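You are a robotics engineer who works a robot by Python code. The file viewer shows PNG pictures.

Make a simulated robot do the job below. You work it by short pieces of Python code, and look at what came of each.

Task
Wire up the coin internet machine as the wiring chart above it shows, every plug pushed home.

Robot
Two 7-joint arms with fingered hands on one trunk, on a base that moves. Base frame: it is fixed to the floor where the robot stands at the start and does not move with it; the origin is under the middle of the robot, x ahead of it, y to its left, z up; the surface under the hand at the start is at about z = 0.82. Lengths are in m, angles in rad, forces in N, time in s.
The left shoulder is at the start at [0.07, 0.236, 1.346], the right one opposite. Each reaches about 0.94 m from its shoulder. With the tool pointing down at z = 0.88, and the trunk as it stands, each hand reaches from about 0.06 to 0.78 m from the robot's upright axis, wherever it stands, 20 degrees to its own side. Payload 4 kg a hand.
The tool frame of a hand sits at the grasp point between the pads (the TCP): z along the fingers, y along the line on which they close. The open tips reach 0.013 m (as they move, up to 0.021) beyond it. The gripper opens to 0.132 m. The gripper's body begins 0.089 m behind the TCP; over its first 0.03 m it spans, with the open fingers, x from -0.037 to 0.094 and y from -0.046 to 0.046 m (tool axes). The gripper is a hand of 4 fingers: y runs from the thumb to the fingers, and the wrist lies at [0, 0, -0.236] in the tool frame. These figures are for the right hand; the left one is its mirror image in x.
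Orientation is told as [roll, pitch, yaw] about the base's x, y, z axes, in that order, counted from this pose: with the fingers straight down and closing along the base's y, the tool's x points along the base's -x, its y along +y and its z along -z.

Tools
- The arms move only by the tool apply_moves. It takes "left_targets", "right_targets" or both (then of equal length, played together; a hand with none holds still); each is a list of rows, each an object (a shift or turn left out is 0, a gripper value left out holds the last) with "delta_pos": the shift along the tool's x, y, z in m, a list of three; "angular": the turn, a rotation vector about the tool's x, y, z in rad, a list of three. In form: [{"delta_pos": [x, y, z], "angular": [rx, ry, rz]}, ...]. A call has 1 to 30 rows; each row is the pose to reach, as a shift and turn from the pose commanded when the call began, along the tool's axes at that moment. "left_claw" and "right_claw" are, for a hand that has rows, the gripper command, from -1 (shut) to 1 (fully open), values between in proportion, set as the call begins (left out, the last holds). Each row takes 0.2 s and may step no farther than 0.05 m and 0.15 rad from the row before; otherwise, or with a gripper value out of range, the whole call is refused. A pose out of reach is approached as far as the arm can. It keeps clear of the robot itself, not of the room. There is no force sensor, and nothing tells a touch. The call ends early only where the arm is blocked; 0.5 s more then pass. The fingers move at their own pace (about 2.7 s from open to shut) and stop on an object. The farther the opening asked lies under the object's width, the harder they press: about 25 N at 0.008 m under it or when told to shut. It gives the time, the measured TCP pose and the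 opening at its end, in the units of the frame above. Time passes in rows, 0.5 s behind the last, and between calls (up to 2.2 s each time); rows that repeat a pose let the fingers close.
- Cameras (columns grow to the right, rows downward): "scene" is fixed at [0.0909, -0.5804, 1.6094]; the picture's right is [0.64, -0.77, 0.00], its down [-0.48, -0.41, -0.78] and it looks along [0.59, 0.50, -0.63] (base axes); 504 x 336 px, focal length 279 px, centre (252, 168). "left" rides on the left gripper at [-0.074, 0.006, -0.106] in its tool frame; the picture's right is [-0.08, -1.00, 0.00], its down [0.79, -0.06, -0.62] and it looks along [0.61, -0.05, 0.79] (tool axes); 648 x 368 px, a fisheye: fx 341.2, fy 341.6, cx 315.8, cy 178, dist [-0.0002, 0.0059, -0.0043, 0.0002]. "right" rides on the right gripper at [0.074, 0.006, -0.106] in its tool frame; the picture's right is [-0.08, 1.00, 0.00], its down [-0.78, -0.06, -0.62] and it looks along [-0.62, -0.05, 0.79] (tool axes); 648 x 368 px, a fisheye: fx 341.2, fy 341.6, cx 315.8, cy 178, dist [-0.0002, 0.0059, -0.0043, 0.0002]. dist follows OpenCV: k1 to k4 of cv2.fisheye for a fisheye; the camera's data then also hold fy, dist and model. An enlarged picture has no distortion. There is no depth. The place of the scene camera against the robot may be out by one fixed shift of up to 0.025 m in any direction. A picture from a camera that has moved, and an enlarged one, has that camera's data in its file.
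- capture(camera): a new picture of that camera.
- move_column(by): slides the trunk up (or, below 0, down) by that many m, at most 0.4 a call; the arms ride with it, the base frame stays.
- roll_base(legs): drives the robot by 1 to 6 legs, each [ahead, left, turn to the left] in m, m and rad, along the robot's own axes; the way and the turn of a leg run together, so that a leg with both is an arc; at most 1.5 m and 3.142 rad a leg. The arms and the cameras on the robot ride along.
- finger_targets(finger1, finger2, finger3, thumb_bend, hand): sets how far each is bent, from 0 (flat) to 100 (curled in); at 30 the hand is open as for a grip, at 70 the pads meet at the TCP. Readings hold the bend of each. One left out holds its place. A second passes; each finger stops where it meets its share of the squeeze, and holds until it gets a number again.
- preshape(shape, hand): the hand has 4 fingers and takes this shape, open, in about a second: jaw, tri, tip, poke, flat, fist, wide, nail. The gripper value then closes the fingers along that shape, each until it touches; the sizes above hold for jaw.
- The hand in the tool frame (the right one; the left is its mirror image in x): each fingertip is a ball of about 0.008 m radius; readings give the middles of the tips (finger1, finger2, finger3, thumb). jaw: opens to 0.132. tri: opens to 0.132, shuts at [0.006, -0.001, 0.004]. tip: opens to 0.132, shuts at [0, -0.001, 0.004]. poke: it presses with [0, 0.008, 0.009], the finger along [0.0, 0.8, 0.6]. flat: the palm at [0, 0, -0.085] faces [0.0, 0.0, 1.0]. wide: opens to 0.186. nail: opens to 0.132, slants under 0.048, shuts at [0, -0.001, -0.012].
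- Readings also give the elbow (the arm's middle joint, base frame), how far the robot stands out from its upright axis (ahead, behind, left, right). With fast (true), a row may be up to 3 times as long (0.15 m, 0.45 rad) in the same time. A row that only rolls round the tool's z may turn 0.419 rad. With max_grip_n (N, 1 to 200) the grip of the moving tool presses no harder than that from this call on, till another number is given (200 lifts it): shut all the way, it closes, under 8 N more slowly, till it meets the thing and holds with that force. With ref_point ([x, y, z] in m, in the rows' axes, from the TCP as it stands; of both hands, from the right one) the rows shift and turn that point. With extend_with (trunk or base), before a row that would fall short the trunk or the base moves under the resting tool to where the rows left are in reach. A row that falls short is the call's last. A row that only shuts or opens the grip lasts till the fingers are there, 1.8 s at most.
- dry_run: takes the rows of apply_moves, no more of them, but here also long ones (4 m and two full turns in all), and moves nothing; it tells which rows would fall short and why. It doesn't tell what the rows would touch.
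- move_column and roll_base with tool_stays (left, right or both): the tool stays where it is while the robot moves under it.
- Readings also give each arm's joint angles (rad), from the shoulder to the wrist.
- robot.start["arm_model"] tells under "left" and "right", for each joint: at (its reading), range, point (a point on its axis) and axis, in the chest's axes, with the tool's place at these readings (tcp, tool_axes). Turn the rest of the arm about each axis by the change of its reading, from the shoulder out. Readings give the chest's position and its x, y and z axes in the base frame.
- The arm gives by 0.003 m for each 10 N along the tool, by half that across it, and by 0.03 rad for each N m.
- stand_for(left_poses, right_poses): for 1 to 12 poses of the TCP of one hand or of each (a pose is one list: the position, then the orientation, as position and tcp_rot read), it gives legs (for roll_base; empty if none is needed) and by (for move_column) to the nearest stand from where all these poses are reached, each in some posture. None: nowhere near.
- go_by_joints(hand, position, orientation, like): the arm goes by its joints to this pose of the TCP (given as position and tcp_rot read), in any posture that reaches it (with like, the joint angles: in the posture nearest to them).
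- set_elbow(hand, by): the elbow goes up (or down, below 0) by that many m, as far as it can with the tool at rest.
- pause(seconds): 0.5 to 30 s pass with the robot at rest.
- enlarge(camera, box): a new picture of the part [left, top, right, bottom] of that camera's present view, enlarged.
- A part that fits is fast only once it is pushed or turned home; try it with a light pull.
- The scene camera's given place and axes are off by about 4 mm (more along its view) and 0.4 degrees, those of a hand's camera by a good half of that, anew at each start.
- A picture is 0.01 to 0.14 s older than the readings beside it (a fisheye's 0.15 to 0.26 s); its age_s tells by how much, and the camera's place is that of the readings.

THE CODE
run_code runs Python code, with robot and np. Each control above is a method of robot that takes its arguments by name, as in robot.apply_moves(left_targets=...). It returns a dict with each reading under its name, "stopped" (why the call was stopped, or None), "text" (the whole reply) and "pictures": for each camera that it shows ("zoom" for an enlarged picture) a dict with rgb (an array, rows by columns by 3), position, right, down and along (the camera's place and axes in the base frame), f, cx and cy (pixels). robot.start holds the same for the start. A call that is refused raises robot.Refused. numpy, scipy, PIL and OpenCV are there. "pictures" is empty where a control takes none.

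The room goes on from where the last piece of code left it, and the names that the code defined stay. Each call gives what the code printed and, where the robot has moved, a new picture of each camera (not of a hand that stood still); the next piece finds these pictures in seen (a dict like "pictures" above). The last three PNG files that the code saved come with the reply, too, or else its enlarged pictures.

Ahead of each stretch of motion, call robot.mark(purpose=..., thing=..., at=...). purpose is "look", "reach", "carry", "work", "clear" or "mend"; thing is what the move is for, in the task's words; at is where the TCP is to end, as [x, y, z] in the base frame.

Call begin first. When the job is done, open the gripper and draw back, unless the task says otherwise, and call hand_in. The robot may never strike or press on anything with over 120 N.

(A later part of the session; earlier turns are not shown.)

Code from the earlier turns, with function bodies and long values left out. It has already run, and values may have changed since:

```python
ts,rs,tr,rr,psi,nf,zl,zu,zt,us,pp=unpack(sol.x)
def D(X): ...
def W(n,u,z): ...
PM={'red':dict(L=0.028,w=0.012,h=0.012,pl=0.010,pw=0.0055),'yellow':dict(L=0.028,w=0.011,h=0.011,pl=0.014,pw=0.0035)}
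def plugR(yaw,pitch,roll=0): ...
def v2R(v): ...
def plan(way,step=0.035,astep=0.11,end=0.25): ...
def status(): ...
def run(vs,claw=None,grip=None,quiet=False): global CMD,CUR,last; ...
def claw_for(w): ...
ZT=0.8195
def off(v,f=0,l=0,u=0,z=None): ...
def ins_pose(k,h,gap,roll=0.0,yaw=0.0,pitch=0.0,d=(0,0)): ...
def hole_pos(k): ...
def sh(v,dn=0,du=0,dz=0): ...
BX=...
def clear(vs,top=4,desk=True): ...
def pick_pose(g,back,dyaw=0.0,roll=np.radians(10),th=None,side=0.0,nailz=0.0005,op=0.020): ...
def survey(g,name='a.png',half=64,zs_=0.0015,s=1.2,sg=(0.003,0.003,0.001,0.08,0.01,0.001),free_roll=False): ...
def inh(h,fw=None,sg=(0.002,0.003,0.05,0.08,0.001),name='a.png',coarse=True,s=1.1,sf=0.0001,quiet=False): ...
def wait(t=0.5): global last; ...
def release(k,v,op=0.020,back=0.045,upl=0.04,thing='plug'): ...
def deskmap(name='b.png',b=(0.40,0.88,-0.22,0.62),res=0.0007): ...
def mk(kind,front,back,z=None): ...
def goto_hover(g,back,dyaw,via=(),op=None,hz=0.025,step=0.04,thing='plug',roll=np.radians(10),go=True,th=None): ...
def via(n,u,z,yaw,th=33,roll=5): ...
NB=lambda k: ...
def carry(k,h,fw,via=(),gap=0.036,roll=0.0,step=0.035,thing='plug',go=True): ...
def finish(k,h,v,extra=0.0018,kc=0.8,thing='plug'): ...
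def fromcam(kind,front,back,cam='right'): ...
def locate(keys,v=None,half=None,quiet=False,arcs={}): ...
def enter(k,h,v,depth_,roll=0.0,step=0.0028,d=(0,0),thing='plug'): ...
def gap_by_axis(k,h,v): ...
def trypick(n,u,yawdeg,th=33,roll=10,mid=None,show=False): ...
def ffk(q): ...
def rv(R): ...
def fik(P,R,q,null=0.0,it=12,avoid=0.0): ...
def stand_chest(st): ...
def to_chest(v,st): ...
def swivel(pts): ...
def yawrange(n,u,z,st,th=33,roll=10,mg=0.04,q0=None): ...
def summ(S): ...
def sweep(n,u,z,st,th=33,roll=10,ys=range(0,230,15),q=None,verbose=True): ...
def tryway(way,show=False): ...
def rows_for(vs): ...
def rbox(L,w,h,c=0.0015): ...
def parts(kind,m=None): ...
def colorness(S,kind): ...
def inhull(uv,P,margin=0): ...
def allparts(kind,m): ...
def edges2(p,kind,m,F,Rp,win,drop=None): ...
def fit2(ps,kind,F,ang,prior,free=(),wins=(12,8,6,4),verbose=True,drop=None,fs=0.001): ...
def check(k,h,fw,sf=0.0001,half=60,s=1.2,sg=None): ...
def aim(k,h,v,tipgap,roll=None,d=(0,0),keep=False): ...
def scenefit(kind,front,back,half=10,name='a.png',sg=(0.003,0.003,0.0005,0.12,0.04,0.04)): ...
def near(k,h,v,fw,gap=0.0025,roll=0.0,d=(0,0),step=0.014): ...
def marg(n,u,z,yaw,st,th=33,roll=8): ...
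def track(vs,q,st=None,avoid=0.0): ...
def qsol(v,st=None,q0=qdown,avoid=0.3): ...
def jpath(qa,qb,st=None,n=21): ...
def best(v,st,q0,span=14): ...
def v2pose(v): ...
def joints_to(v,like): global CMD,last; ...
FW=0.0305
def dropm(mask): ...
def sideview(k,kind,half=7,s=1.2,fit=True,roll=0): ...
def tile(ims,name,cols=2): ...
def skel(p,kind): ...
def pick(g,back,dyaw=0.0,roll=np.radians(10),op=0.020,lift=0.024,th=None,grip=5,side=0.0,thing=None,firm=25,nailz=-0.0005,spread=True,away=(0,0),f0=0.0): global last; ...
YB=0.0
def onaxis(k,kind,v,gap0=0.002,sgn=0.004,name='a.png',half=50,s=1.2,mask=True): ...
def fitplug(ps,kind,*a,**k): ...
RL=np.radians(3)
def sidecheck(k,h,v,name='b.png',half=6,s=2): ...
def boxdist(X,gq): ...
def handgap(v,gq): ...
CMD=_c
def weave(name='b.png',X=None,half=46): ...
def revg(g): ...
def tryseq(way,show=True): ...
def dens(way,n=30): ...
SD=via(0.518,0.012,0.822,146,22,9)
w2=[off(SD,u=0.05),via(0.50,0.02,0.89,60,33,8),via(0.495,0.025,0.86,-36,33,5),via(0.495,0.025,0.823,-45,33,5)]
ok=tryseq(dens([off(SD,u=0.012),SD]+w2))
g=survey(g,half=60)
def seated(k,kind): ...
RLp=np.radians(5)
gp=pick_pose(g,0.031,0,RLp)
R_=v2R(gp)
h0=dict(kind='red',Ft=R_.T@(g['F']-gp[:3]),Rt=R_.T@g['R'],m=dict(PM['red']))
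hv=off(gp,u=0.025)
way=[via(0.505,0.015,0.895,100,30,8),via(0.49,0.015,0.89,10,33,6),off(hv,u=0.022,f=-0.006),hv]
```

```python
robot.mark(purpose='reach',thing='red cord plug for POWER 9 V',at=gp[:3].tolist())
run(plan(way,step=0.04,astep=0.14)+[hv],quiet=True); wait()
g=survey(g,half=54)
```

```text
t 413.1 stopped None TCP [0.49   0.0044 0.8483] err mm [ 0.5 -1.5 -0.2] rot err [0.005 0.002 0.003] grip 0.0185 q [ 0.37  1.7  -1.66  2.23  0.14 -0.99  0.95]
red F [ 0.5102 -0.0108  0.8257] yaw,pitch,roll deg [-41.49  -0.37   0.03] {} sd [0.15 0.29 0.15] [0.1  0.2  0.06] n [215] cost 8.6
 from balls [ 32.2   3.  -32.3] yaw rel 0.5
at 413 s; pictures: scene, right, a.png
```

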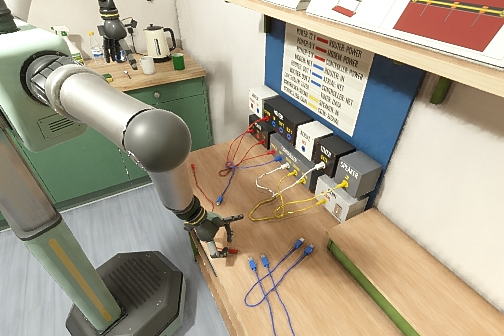

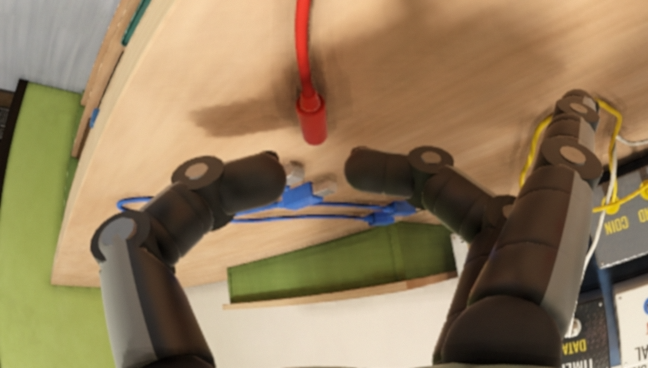

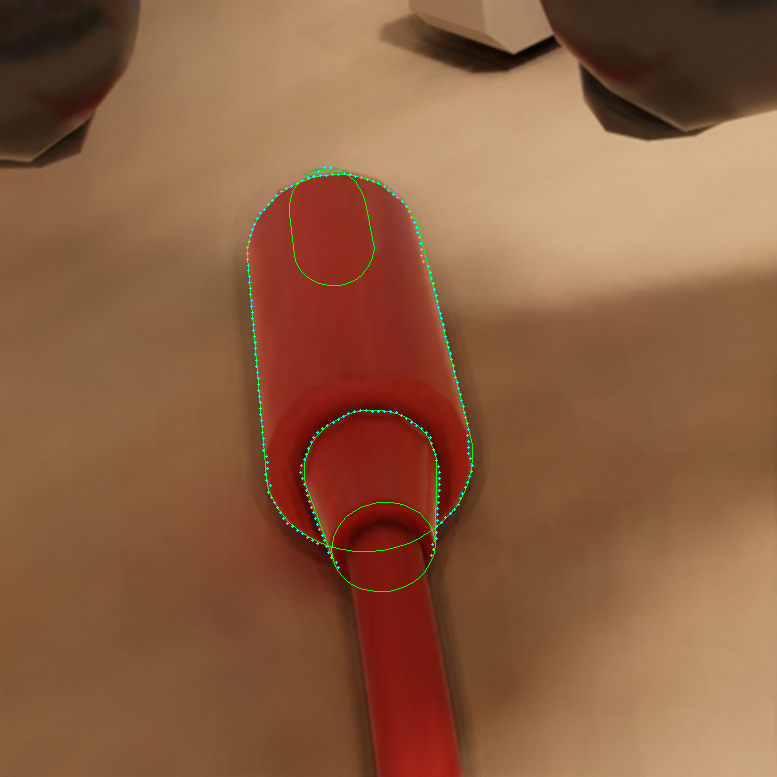

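```python
h=pick(g,0.0308,0,roll=RLp,op=0.0195,thing='red cord plug to POWER 9 V',away=(0.004,0.006))
h=inh(h,None,sg=(.002,.003,.08,.12,.001),sf=0.0015)
```

```text
clear mm [('f1tip', 'desk', 0.4), ('tdip', 'desk', 5.1), ('f1dip', 'desk', 11.2)]
 down err [ 0.2  0.5 -1.2] shut err [-0.5  1.4  2.5] grip 0.0042 [7.0, 74.0, 19.0, 89.0]
 firm 0.0014 [[-0.0003, 0.0088, -0.0102], [-0.0007, -0.014, -0.0107]]
t 419.9 stopped None TCP [0.4968 0.0135 0.8542] err mm [1.5 0.8 0.3] rot err [0.003 0.001 0.004] grip 0.0967 q [ 0.38  1.71 -1.63  2.24  0.08 -1.    0.98]
[[0.0233, 0.0952, -0.0059], [-0.0003, 0.0088, -0.0102], [-0.0232, 0.1026, -0.0126], [-0.0007, -0.014, -0.0107]] [8.0, 74.0, 1.0, 89.0]
 in hand from balls (fwd,left,up) mm [33.79  0.18 -8.31] yaw,pitch,roll [ 2.86 -2.82  0.01] n 84
at 420 s; pictures: scene, right, a.png
```

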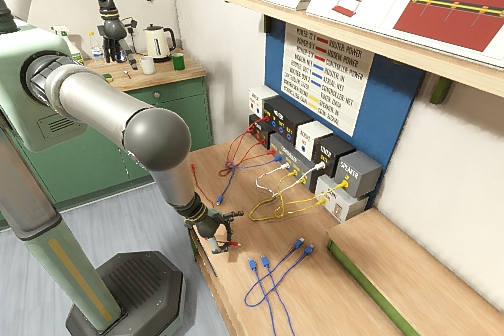

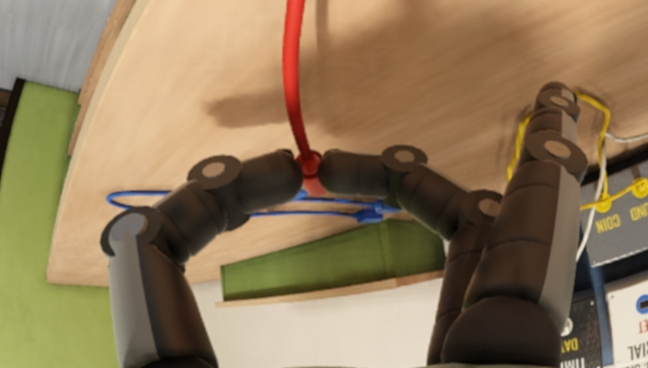

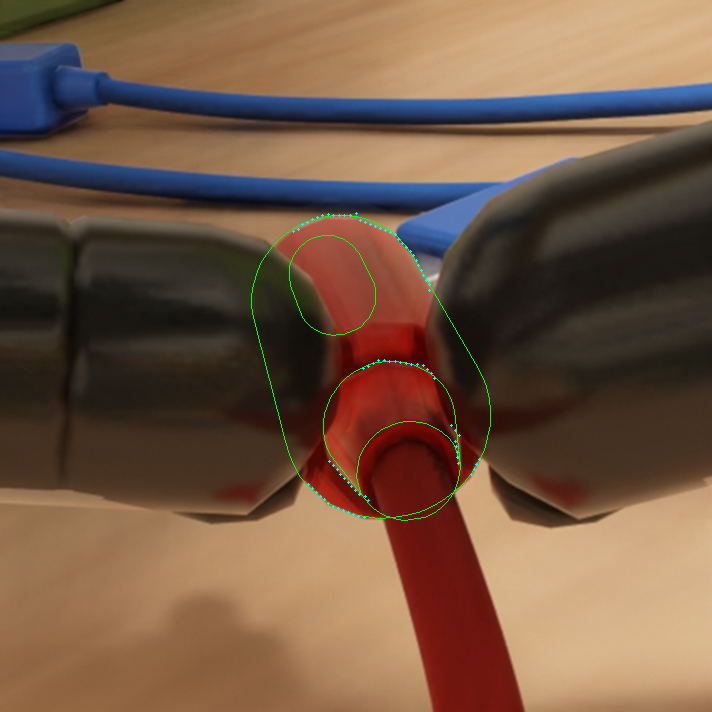

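```python
k='p9'; FW=0.033; RL=np.radians(-3); YB=0.0
h=inh(h,FW,name=None,sg=(.002,.003,.08,.12,.001))
h,v=carry(k,h,FW,via=[via(0.53,0.10,0.96,-25,33,4),via(0.60,0.33,0.99,-5,33,3),via(0.67,0.475,0.95,0,33,2),via(0.74,0.4935,0.895,0,33,2)],gap=0.03,roll=RL,thing='red cord plug to POWER 9 V')
weave('b.png',X=W(0.66,0.42,0.84),half=40)
```

```text
in hand from balls (fwd,left,up) mm [33.02  0.27 -8.04] yaw,pitch,roll [ 2.9  -3.02  0.04] n 85
 clear mm [('f1tip', 'desk', 32.4), ('f3tip', 'POWER', 33.5), ('f3dip', 'POWER', 39.7)]
right hand would fall short: row 5, 6, 7, 8, 9, 10, 11, 12, 13 (row 5: joint 4 at its end (1 is at the shoulder); short by 0.007 m and 0.017 rad; another posture of the arm reaches the last pose; with extend_with the robot looks for a place from which the rows are in reach)
right fingertips at the last pose, as now bent (base frame): [[0.982, 0.251, 0.855], [0.961, 0.166, 0.877], [1.016, 0.247, 0.887], [0.952, 0.146, 0.878]]
at 420 s; pictures: scene, b.png
```

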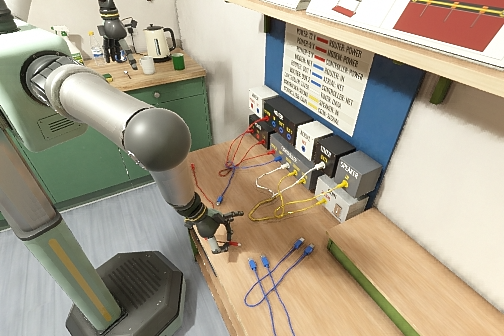

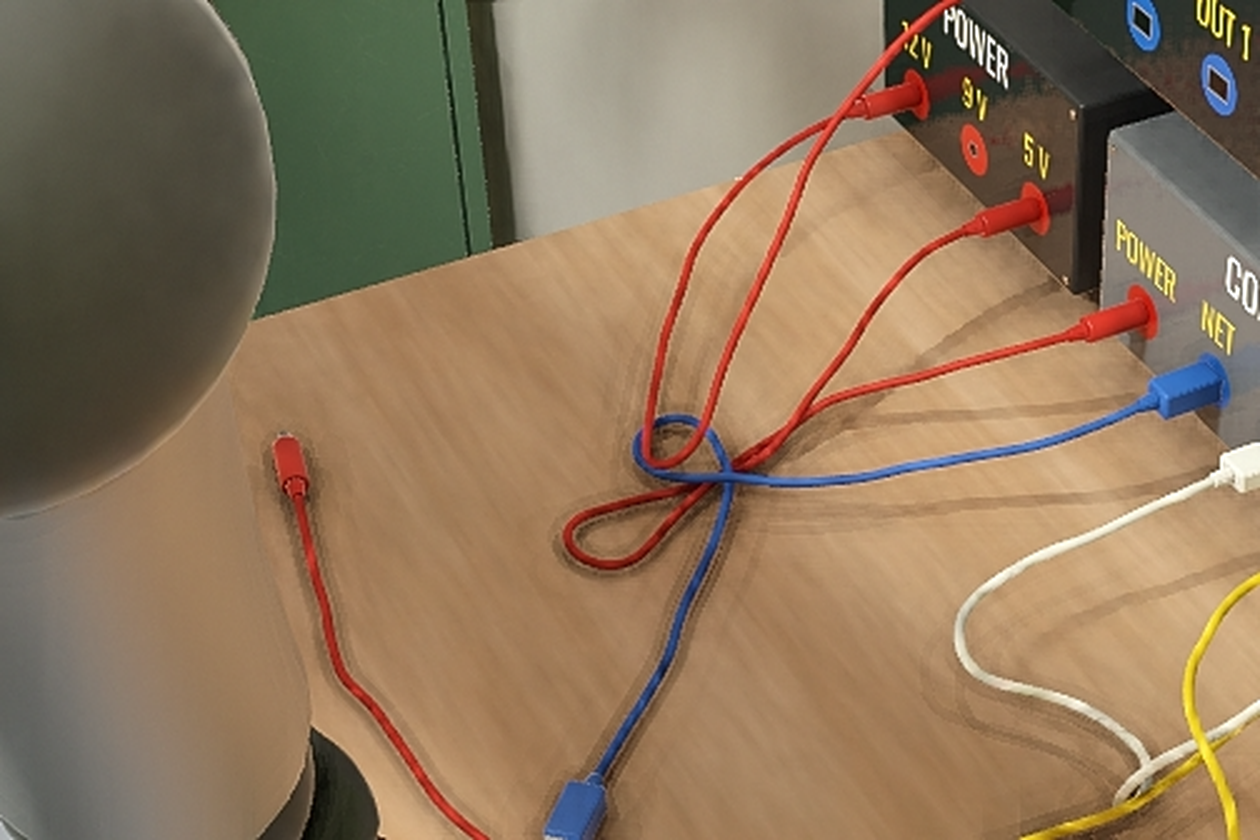

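```python
for vi in ([via(0.57,0.10,0.93,-22,33,4),via(0.645,0.33,0.95,0,33,3),via(0.685,0.475,0.93,0,33,2),via(0.745,0.4935,0.893,0,33,2)],
           [via(0.58,0.10,0.92,-15,33,4),via(0.655,0.33,0.93,8,30,3),via(0.69,0.475,0.92,4,31,2),via(0.745,0.4935,0.893,0,33,2)]):
    if tryseq(dens(vi+[ins_pose(k,h,0.03,RL),ins_pose(k,h,0.0,RL)])):
        h,v=carry(k,h,FW,via=vi,gap=0.03,roll=RL,thing='red cord plug to POWER 9 V'); break
weave('b.png',X=W(0.66,0.42,0.84),half=40)
```

```text
OK
 clear mm [('f1tip', 'desk', 32.4), ('f3tip', 'POWER', 33.5), ('f3dip', 'POWER', 39.7)]
t 425.3 stopped None TCP [0.8102 0.4977 0.8683] err mm [-1.5  3.  -1.4] rot err [-0.001 -0.002  0.007] grip 0.0988 q [ 1.31  0.35 -1.81  1.17 -0.97 -0.71  1.15]
 in hand from balls (fwd,left,up) mm [ 33.08   1.06 -11.32] yaw,pitch,roll [ 4.33 -8.25  0.04] n 79
 rings [('c_pow', 100, 12.04), ('p9', 72, 12.09)] cost 0.32 true - CMD [-2.25  3.62 -1.15]
 tip - hole (n,u,z) mm [-22.52   4.51  -5.22] yaw,pitch,roll [ 1.51 -5.14 -3.17]
 f3 front - face mm [-35.1 603.1 887.4]
at 425 s; pictures: scene, right, a.png, b.png
```

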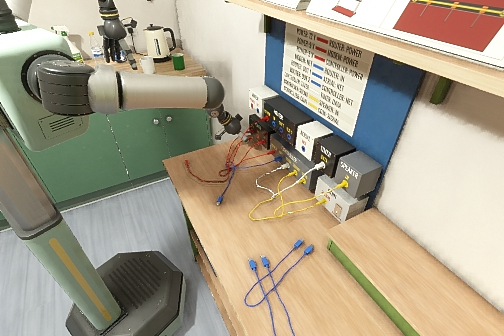

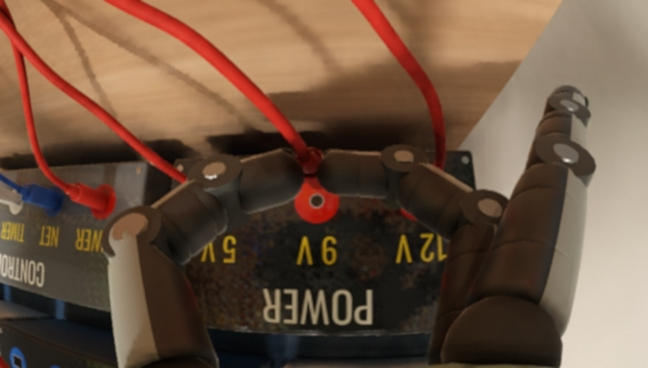

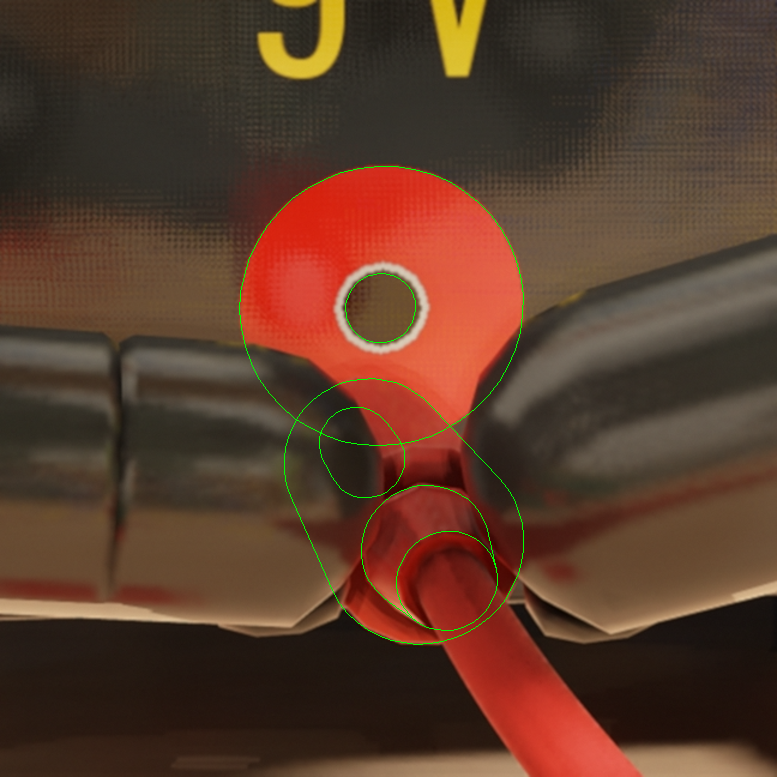

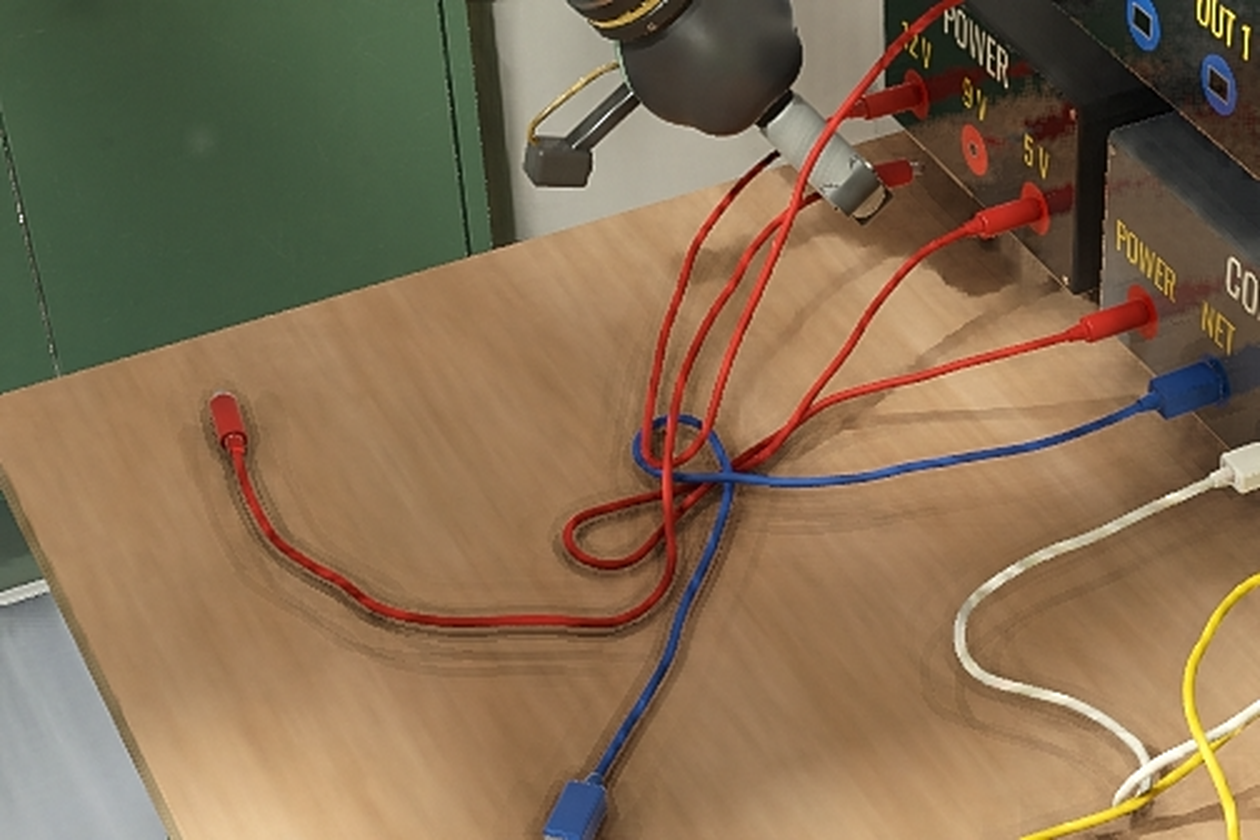

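```python
sidecheck(k,h,v)
for rl in (-3,-6):
    a=aim(k,h,v,-0.0095,roll=np.radians(rl)); a[:3]+=v[:3]-CMD[:3]
    print(np.degrees(a[3:]-[psi,0,0]).round(1),handgap(a,seated('p5','red')),handgap(a,seated('p12','red'))); clear([a])
```

```text
[-4.6 41.3 -2.3] {'ttip': np.float64(10.3), 'tdip': np.float64(10.3), 'f2tip': np.float64(61.2), 'f2dip': np.float64(78.6), 'f1tip': np.float64(130.9)} {'ttip': np.float64(58.5), 'tdip': np.float64(74.2), 'f2tip': np.float64(2.0), 'f2dip': np.float64(2.0), 'f1tip': np.float64(29.0)}
 clear mm [('f3tip', 'POWER', 7.1), ('f3dip', 'POWER', 10.5), ('f2tip', 'POWER', 24.2), ('f2dip', 'POWER', 25.4)]
[-4.7 41.5 -5.3] {'ttip': np.float64(11.6), 'tdip': np.float64(11.6), 'f2tip': np.float64(61.4), 'f2dip': np.float64(79.0), 'f1tip': np.float64(130.8)} {'ttip': np.float64(58.1), 'tdip': np.float64(73.6), 'f2tip': np.float64(1.0), 'f2dip': np.float64(1.0), 'f1tip': np.float64(29.0)}
 clear mm [('f3tip', 'POWER', 7.8), ('f3dip', 'POWER', 10.6), ('f2tip', 'POWER', 24.2), ('f2dip', 'POWER', 25.4)]
at 425 s; pictures: b.png
```

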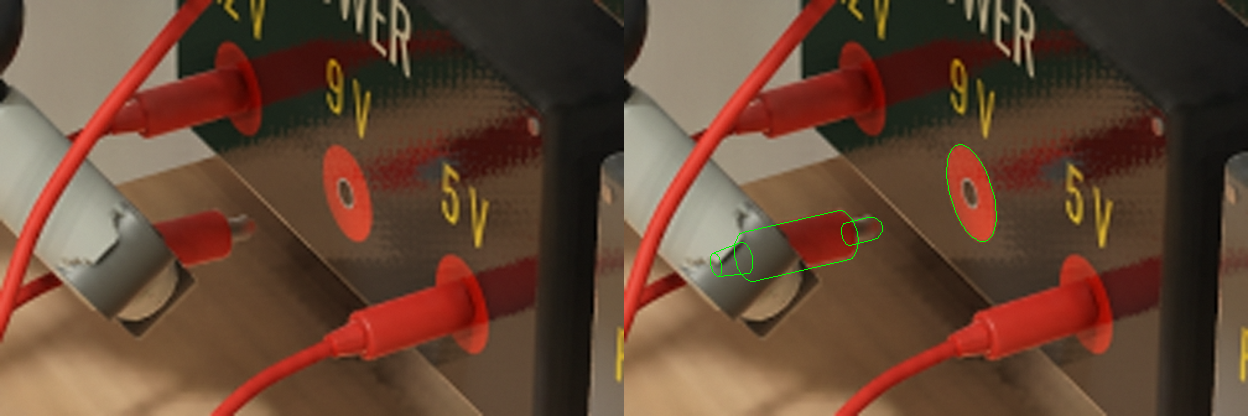

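```python
RL=np.radians(2)
h,v=near(k,h,v,FW,gap=0.002,roll=RL,d=(-0.0001,0.0001)); sidecheck(k,h,v)
```

```text
t 427.0 stopped None TCP [0.8317 0.494  0.87  ] err mm [-0.6  2.8 -1.9] rot err [-0.002  0.005  0.007] grip 0.0988 q [ 1.31  0.4  -1.86  1.2  -0.8  -0.75  1.14]
 in hand from balls (fwd,left,up) mm [ 32.91   1.21 -11.29] yaw,pitch,roll [ 4.97 -8.17  0.05] n 75
 rings [('c_pow', 99, 12.0), ('p9', 51, 12.22)] cost 0.84 true - CMD [-1.58  3.36 -1.16]
 tip - hole (n,u,z) mm [-1.49 -0.15 -0.15] yaw,pitch,roll [ 0.55 -0.31  1.86]
 f3 front - face mm [-12.5 596.7 900.2]
at 427 s; pictures: scene, right, a.png, b.png
```

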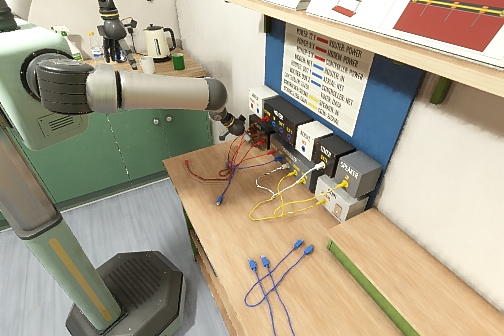

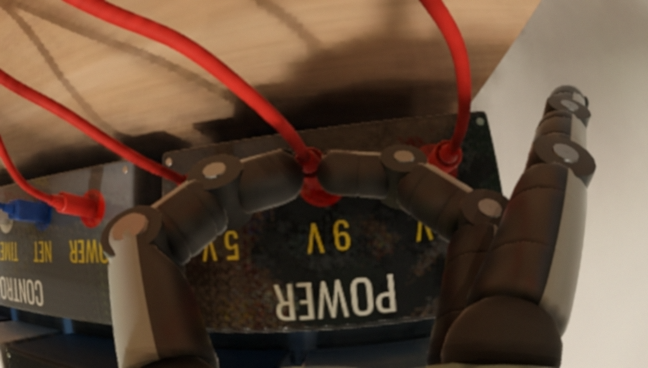

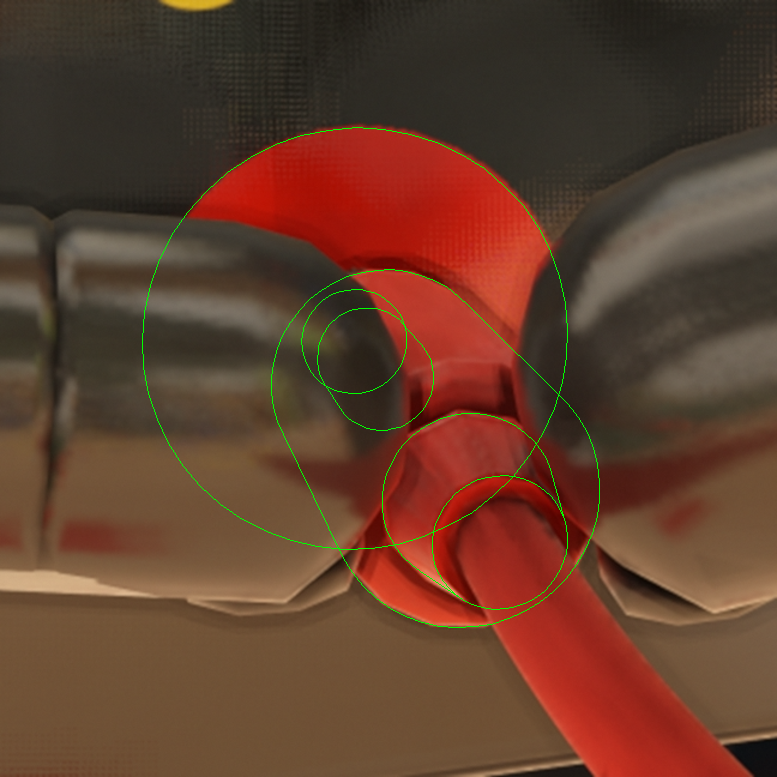

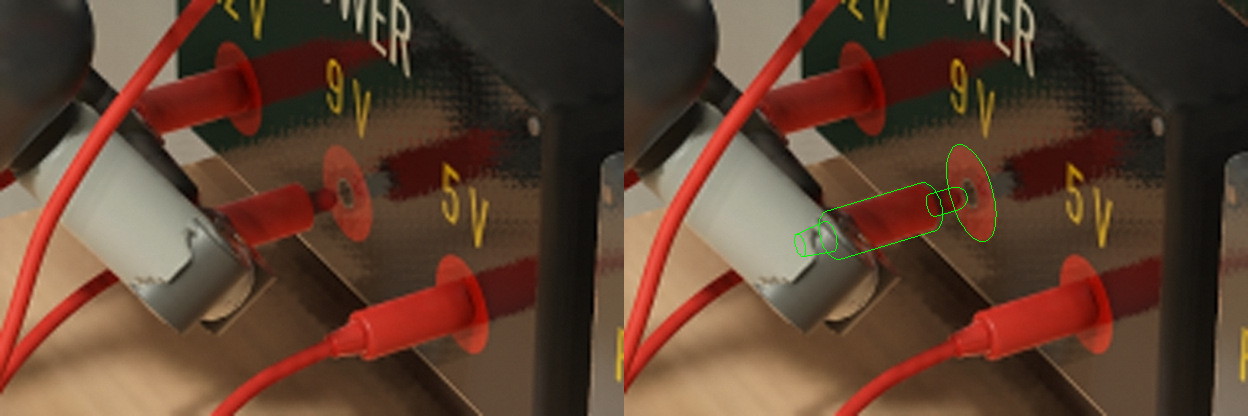

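```python
FW=0.0317
h,v=check(k,h,FW,half=45); sidecheck(k,h,v,name='c.png')
enter(k,h,v,0.0072,roll=RL,thing='red cord plug into POWER 9 V',d=(-0.0001,0.0001))
h2,v=check(k,h,FW,half=45); sidecheck(k,h2,v)
```

```text
in hand from balls (fwd,left,up) mm [ 31.66   1.34 -10.89] yaw,pitch,roll [ 5.22 -8.43  0.  ] n 76
 rings [('c_pow', 99, 12.0), ('p9', 52, 12.23)] cost 0.87 true - CMD [-1.59  3.37 -1.15]
 tip - hole (n,u,z) mm [-2.77  0.13  0.06] yaw,pitch,roll [ 0.81 -0.56  1.78]
 f3 front - face mm [-12.5 596.7 900.2]
t 428.8 stopped None TCP [0.8373 0.4948 0.871 ] err mm [-5.   3.3 -0.6] rot err [-0.002  0.006  0.008] grip 0.0988 q [ 1.3   0.38 -1.86  1.16 -0.79 -0.74  1.14]
 in hand from balls (fwd,left,up) mm [ 31.69   1.19 -11.06] yaw,pitch,roll [ 4.88 -8.77 -0.01] n 74
 rings [('c_pow', 100, 12.03), ('p9', 43, 12.42), ('p12', 47, 12.04)] cost 0.48 true - CMD [-5.39  3.47 -0.69]
 tip - hole (n,u,z) mm [ 3.44 -0.13  0.32] yaw,pitch,roll [-0.2  -0.38  1.97]
 f3 front - face mm [ -5.4 596.8 900.9]
at 429 s; pictures: scene, right, c.png, a.png, b.png
```

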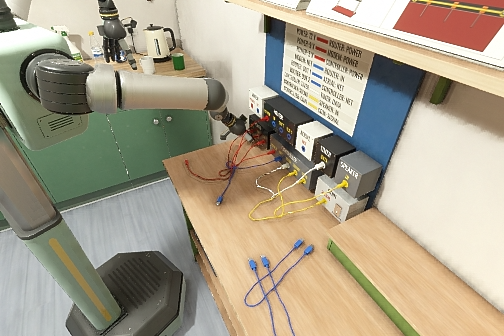

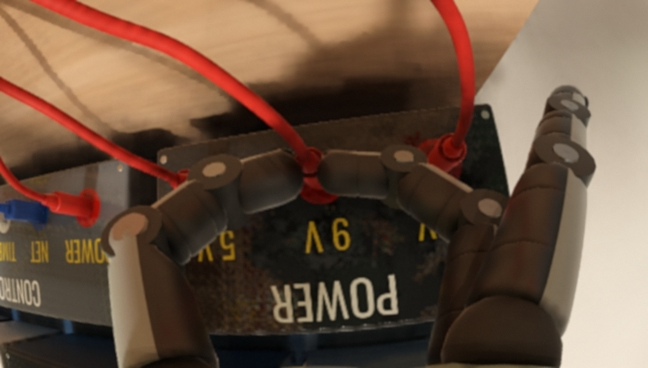

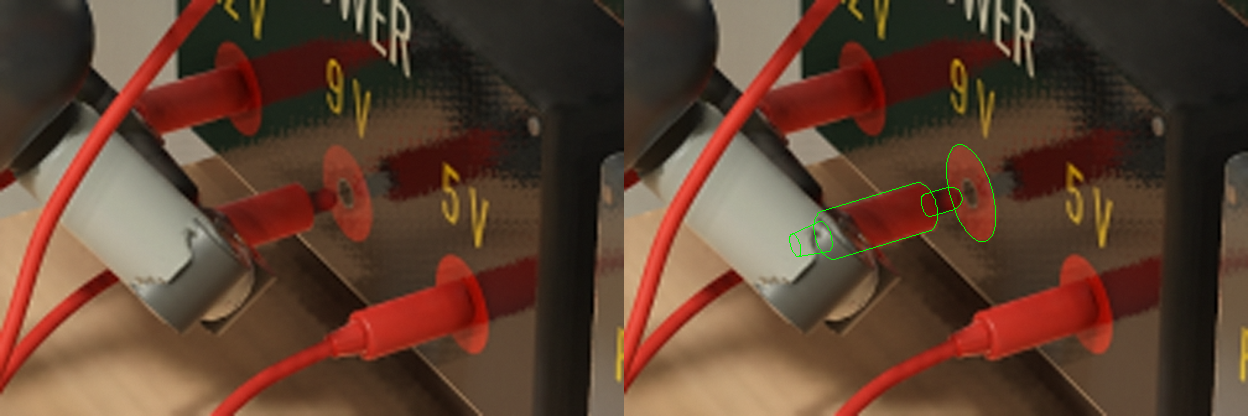

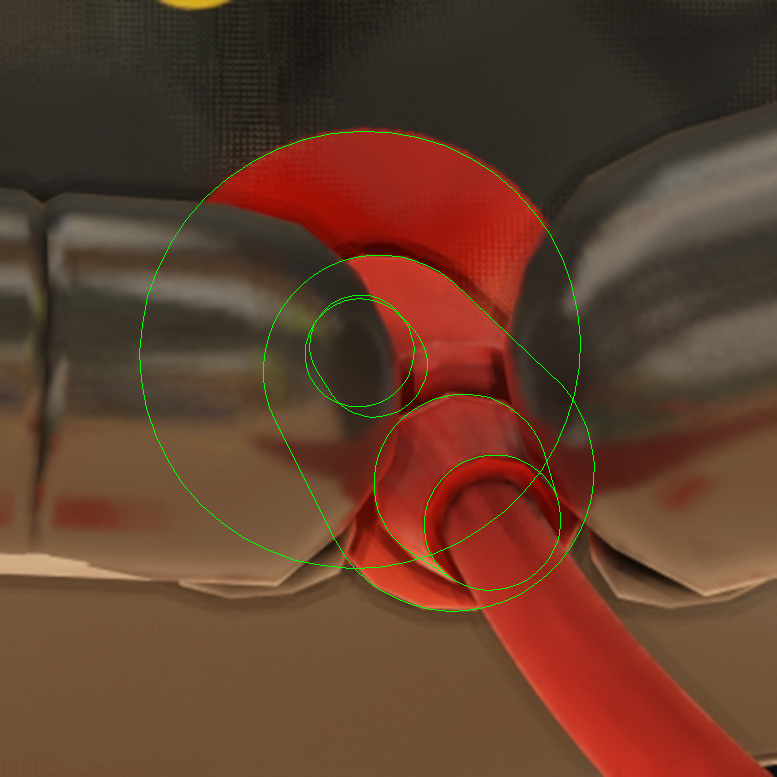

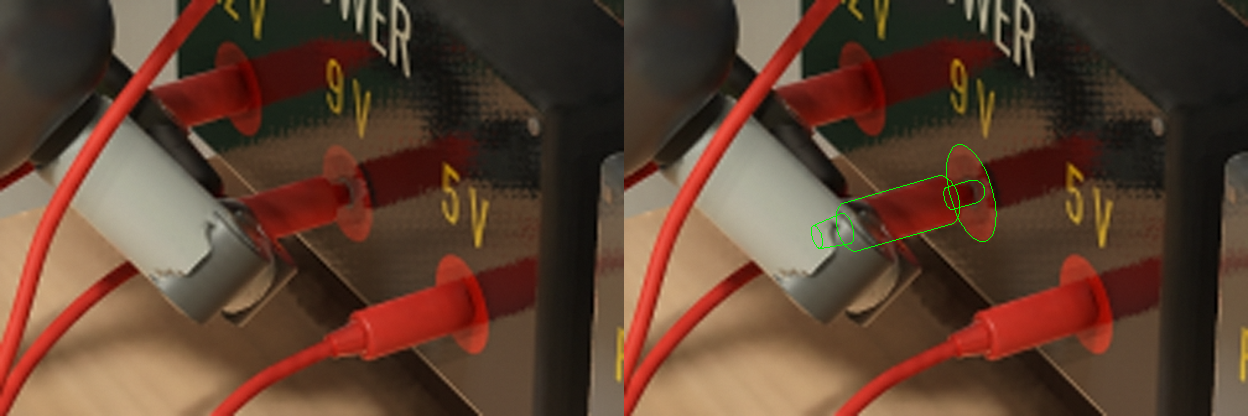

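```python
h3,v=finish(k,h2,v,extra=0.0012,kc=1.0,thing='red cord plug home in POWER 9 V'); sidecheck(k,h3,v); print(sideview(k,'red') if False else '')
```

```text
t 430.6 stopped None TCP [0.8433 0.4944 0.8702] err mm [-6.2  3.1 -1.2] rot err [-0.001  0.005  0.002] grip 0.0988 q [ 1.3   0.38 -1.86  1.13 -0.78 -0.73  1.12]
 in hand from balls (fwd,left,up) mm [ 32.19   1.03 -10.67] yaw,pitch,roll [ 4.38 -7.7  -0.04] n 77
 rings [('c_pow', 100, 12.11), ('p9', 41, 12.0), ('p12', 45, 12.08)] cost 0.37 true - CMD [-6.32  4.08 -1.35]
 tip - hole (n,u,z) mm [10.19 -0.08  0.08] yaw,pitch,roll [-0.97  0.67  2.09]
 f3 front - face mm [  1.4 597.2 900.1]

at 431 s; pictures: scene, right, a.png, b.png
```

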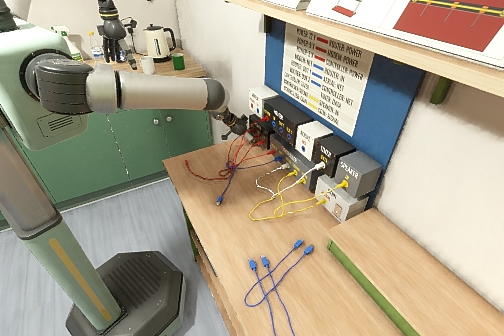

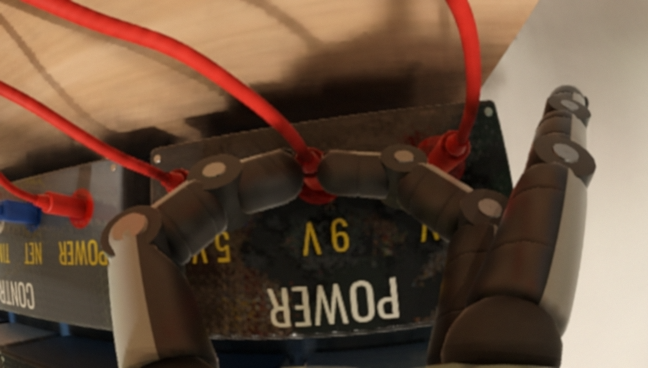

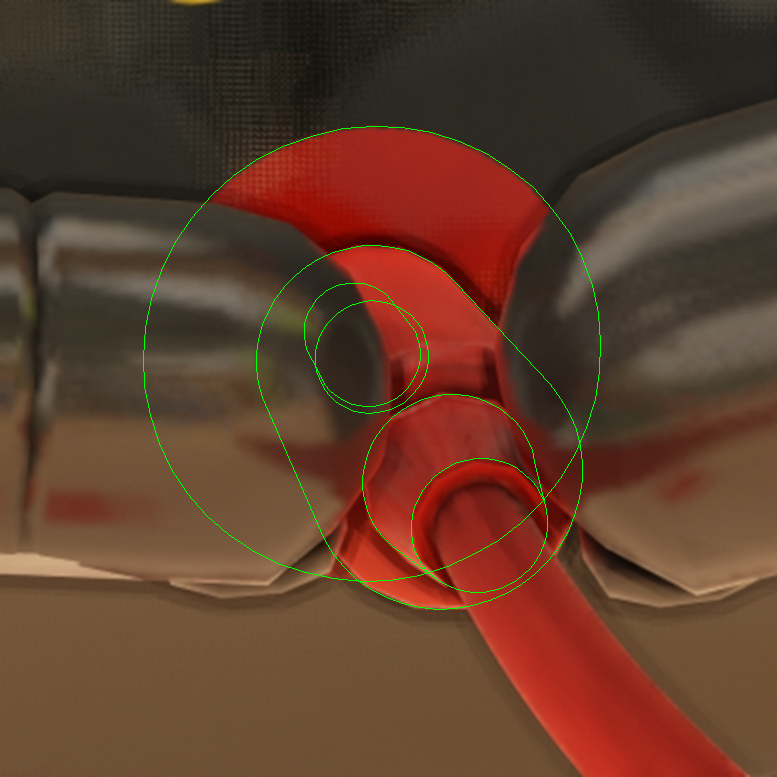

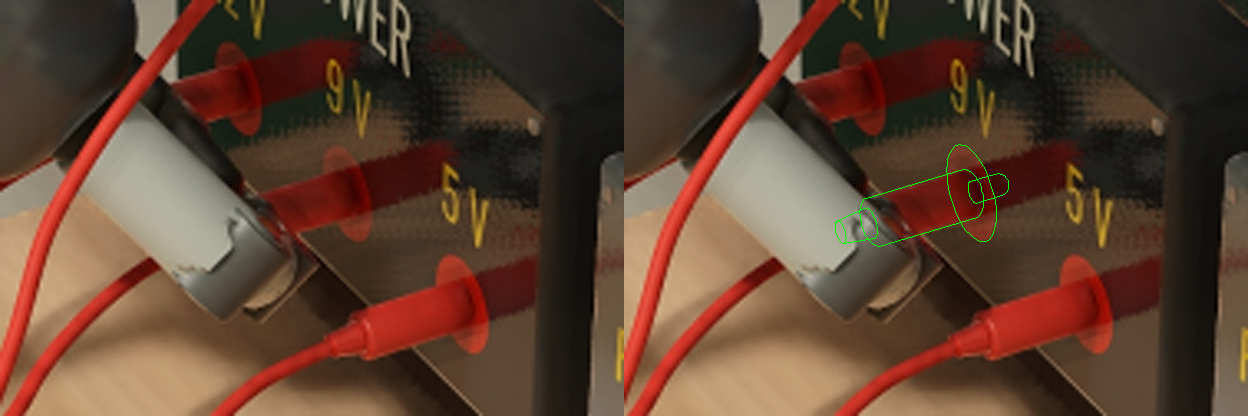

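```python
print(np.array(gap_by_axis(k,h3,v))*1000)
a1,a2=sideview(k,'red',half=4,s=1.2); b1,b2=sideview('p5','red',half=4,s=1.2); tile([a1,a2,b1,b2],'b.png')
```

```text
[-0.523  -0.6904]
p9 ring (77, np.float64(12.1), array([-0. , -0.6,  0.1])) front - hole [ 0.56  0.18 -0.03] [ 0.2  0.3 -0. ] 59
p5 ring (86, np.float64(12.12), array([ 0. , -0.5, -0. ])) front - hole [ 0.6   0.2  -0.03] [ 0.5  0.5 -0. ] 61
at 431 s; pictures: b.png
```

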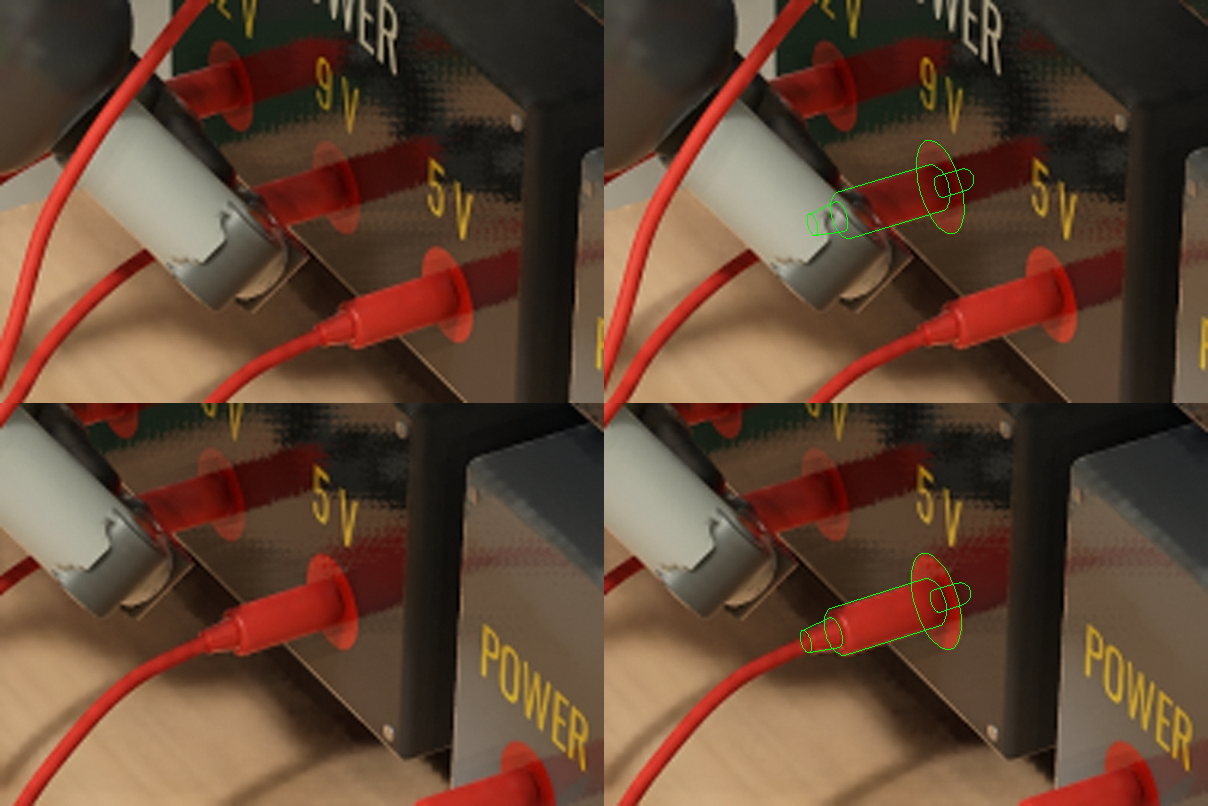

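```python
deskmap('b.png',b=(0.40,0.75,0.15,0.62),res=0.0004)
g1=scenefit('red',(0.512,0.548),(0.508,0.52)); print(D(g1['F']),np.degrees(g1['ang'][0]-psi))
```

```text
red F [0.5165 0.5371 0.8246] yaw,pitch,roll deg [81.97 -1.76 -0.02] {} sd [0.46 0.68 0.5 ] [0.71 1.18 0.06] n [59] cost 2.3
[0.5165 0.5371 0.8246] 81.96582046516605
at 431 s; pictures: b.png, a.png
```

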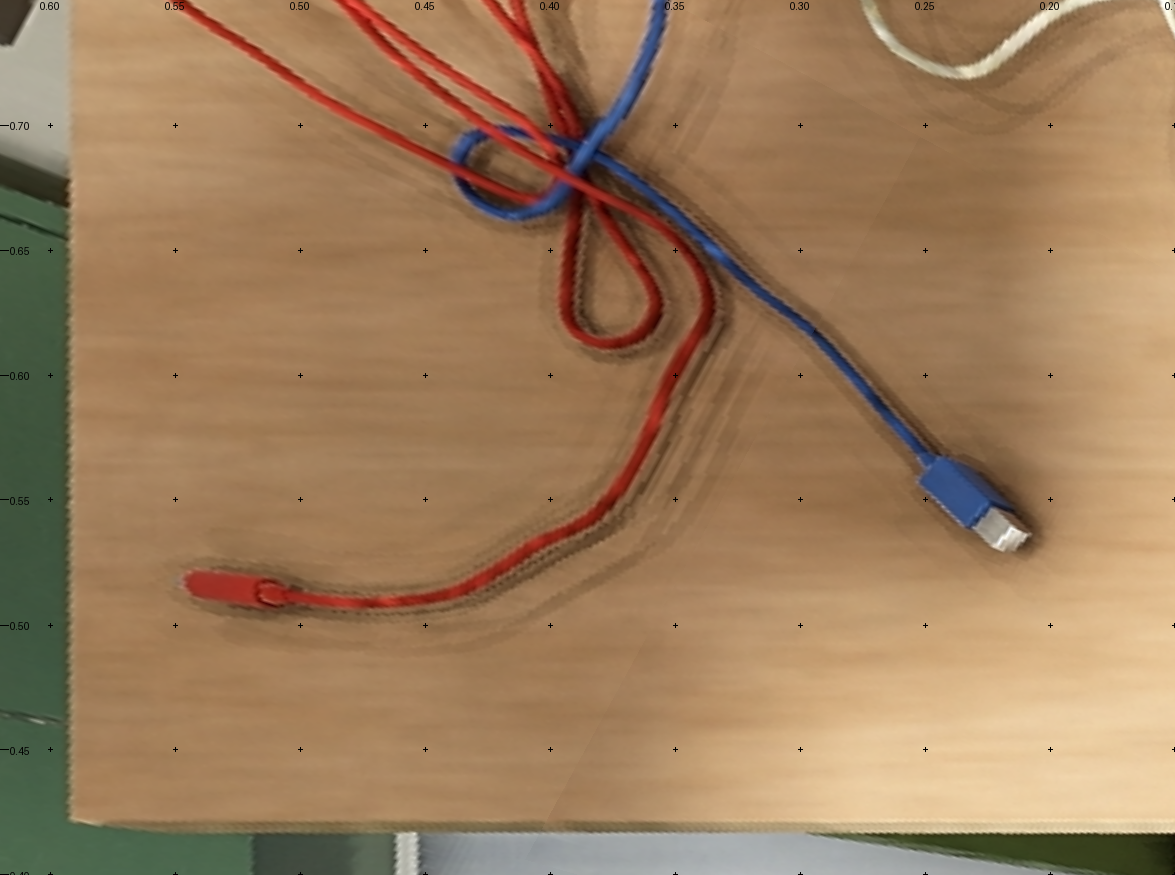

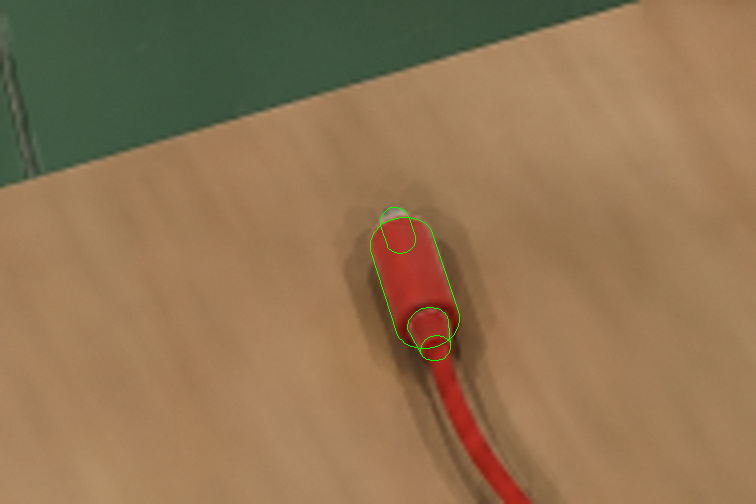

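```python
RLp=np.radians(6)
gp=pick_pose(g1,0.031,0,RLp); R_=v2R(gp); h0=dict(kind='red',Ft=R_.T@(g1['F']-gp[:3]),Rt=R_.T@g1['R'],m=dict(PM['red']))
vi=[via(0.73,0.505,0.935,0,36,4),via(0.60,0.51,0.93,45,33,5)]
vc=[via(0.56,0.53,0.95,55,33,5),via(0.70,0.551,1.03,5,33,5)]
tryseq(dens([sh(CMD,-0.045,0,0.035)]+vi+[off(gp,u=0.045),gp,off(gp,u=0.04)]+vc+[ins_pose('m_pow',h0,0.03),ins_pose('m_pow',h0,-0.007)]))
clear([ins_pose('m_pow',h0,0.0)]); print(BX)
```

```text
OK
 clear mm [('ttip', 'MODEM', 23.5), ('f2tip', 'MODEM', 24.0), ('tdip', 'MODEM', 25.8), ('f2dip', 'MODEM', 26.4)]
{'POWER': (np.float64(0.8683001758746405), 1, 0.403, 0.582, 0.848, 0.946), 'CTRL': (np.float64(0.8683001758746405), 1, 0.092, 0.382, 0.848, 0.946), 'COIN': (np.float64(0.8683001758746405), 1, -0.1, 0.056, 0.848, 0.946), 'slot': (np.float64(0.8623001758746405), 1, -0.08, -0.048, 0.86, 0.91), 'MODEM': (np.float64(0.8683001758746405), 1, 0.463, 0.582, 0.982, 1.081), 'ROUTER': (np.float64(0.8683001758746405), 1, 0.218, 0.447, 0.982, 1.081), 'AERIAL': (np.float64(0.8683001758746405), 1, 0.108, 0.201, 0.982, 1.081), 'TIMER': (np.float64(0.8683001758746405), 1, -0.002, 0.091, 0.982, 1.081), 'SPK': (np.float64(0.8683001758746405), 1, -0.111, -0.017, 0.982, 1.081), 'riser': (0.765, 1, -0.9, -0.135, 0.8, 0.925), 'board': (0.965, 1.1, -0.15, 0.6, 0.8, 1.5)}
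at 431 s; pictures: scene
```

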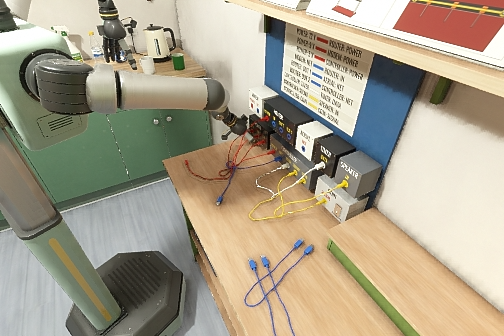

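```python
release(k,v,0.0165,thing='red cord plug in POWER 9 V')
ok=goto_hover(g1,0.031,0,via=vi,op=0.0195,thing='red cord plug for MODEM POWER',roll=RLp)
g=survey(g1,half=54)
a1,a2=sideview('p9','red'); b1,b2=sideview('p12','red'); tile([a1,a2,b1,b2],'b.png')
```

```text
t 433.1 stopped None TCP [0.7955 0.4935 0.9104] err mm [-2.9  0.4  0.2] rot err [0.    0.001 0.005] grip 0.017 q [ 1.34  0.45 -1.79  1.4  -1.   -0.85  1.31]
 clear mm [('f1tip', 'desk', 3.4), ('tdip', 'desk', 5.7), ('f2dip', 'desk', 13.3), ('f1dip', 'desk', 14.0)]
t 437.9 stopped None TCP [0.5088 0.5122 0.8475] err mm [-3.4  0.7 -1.2] rot err [-0.004  0.001  0.002] grip 0.0191 q [ 1.24  0.84 -1.98  1.96 -0.42 -0.28 -0.2 ]
red F [0.5163 0.535  0.8249] yaw,pitch,roll deg [82.52 -0.34 -0.08] {} sd [0.15 0.25 0.14] [0.09 0.2  0.06] n [222] cost 6.5
 from balls [ 30.   -1.2 -32.7] yaw rel 0.5
p9 ring (90, np.float64(12.12), array([-0. , -0.5, -0. ])) front - hole [0.37 0.16 0.02] [-0.4 -0.4 -0. ] 62
p12 ring (92, np.float64(12.1), array([ 0. , -0.4, -0. ])) front - hole [0.72 0.29 0.01] [-0.2 -0.4  0. ] 59
at 438 s; pictures: scene, right, a.png, b.png
```

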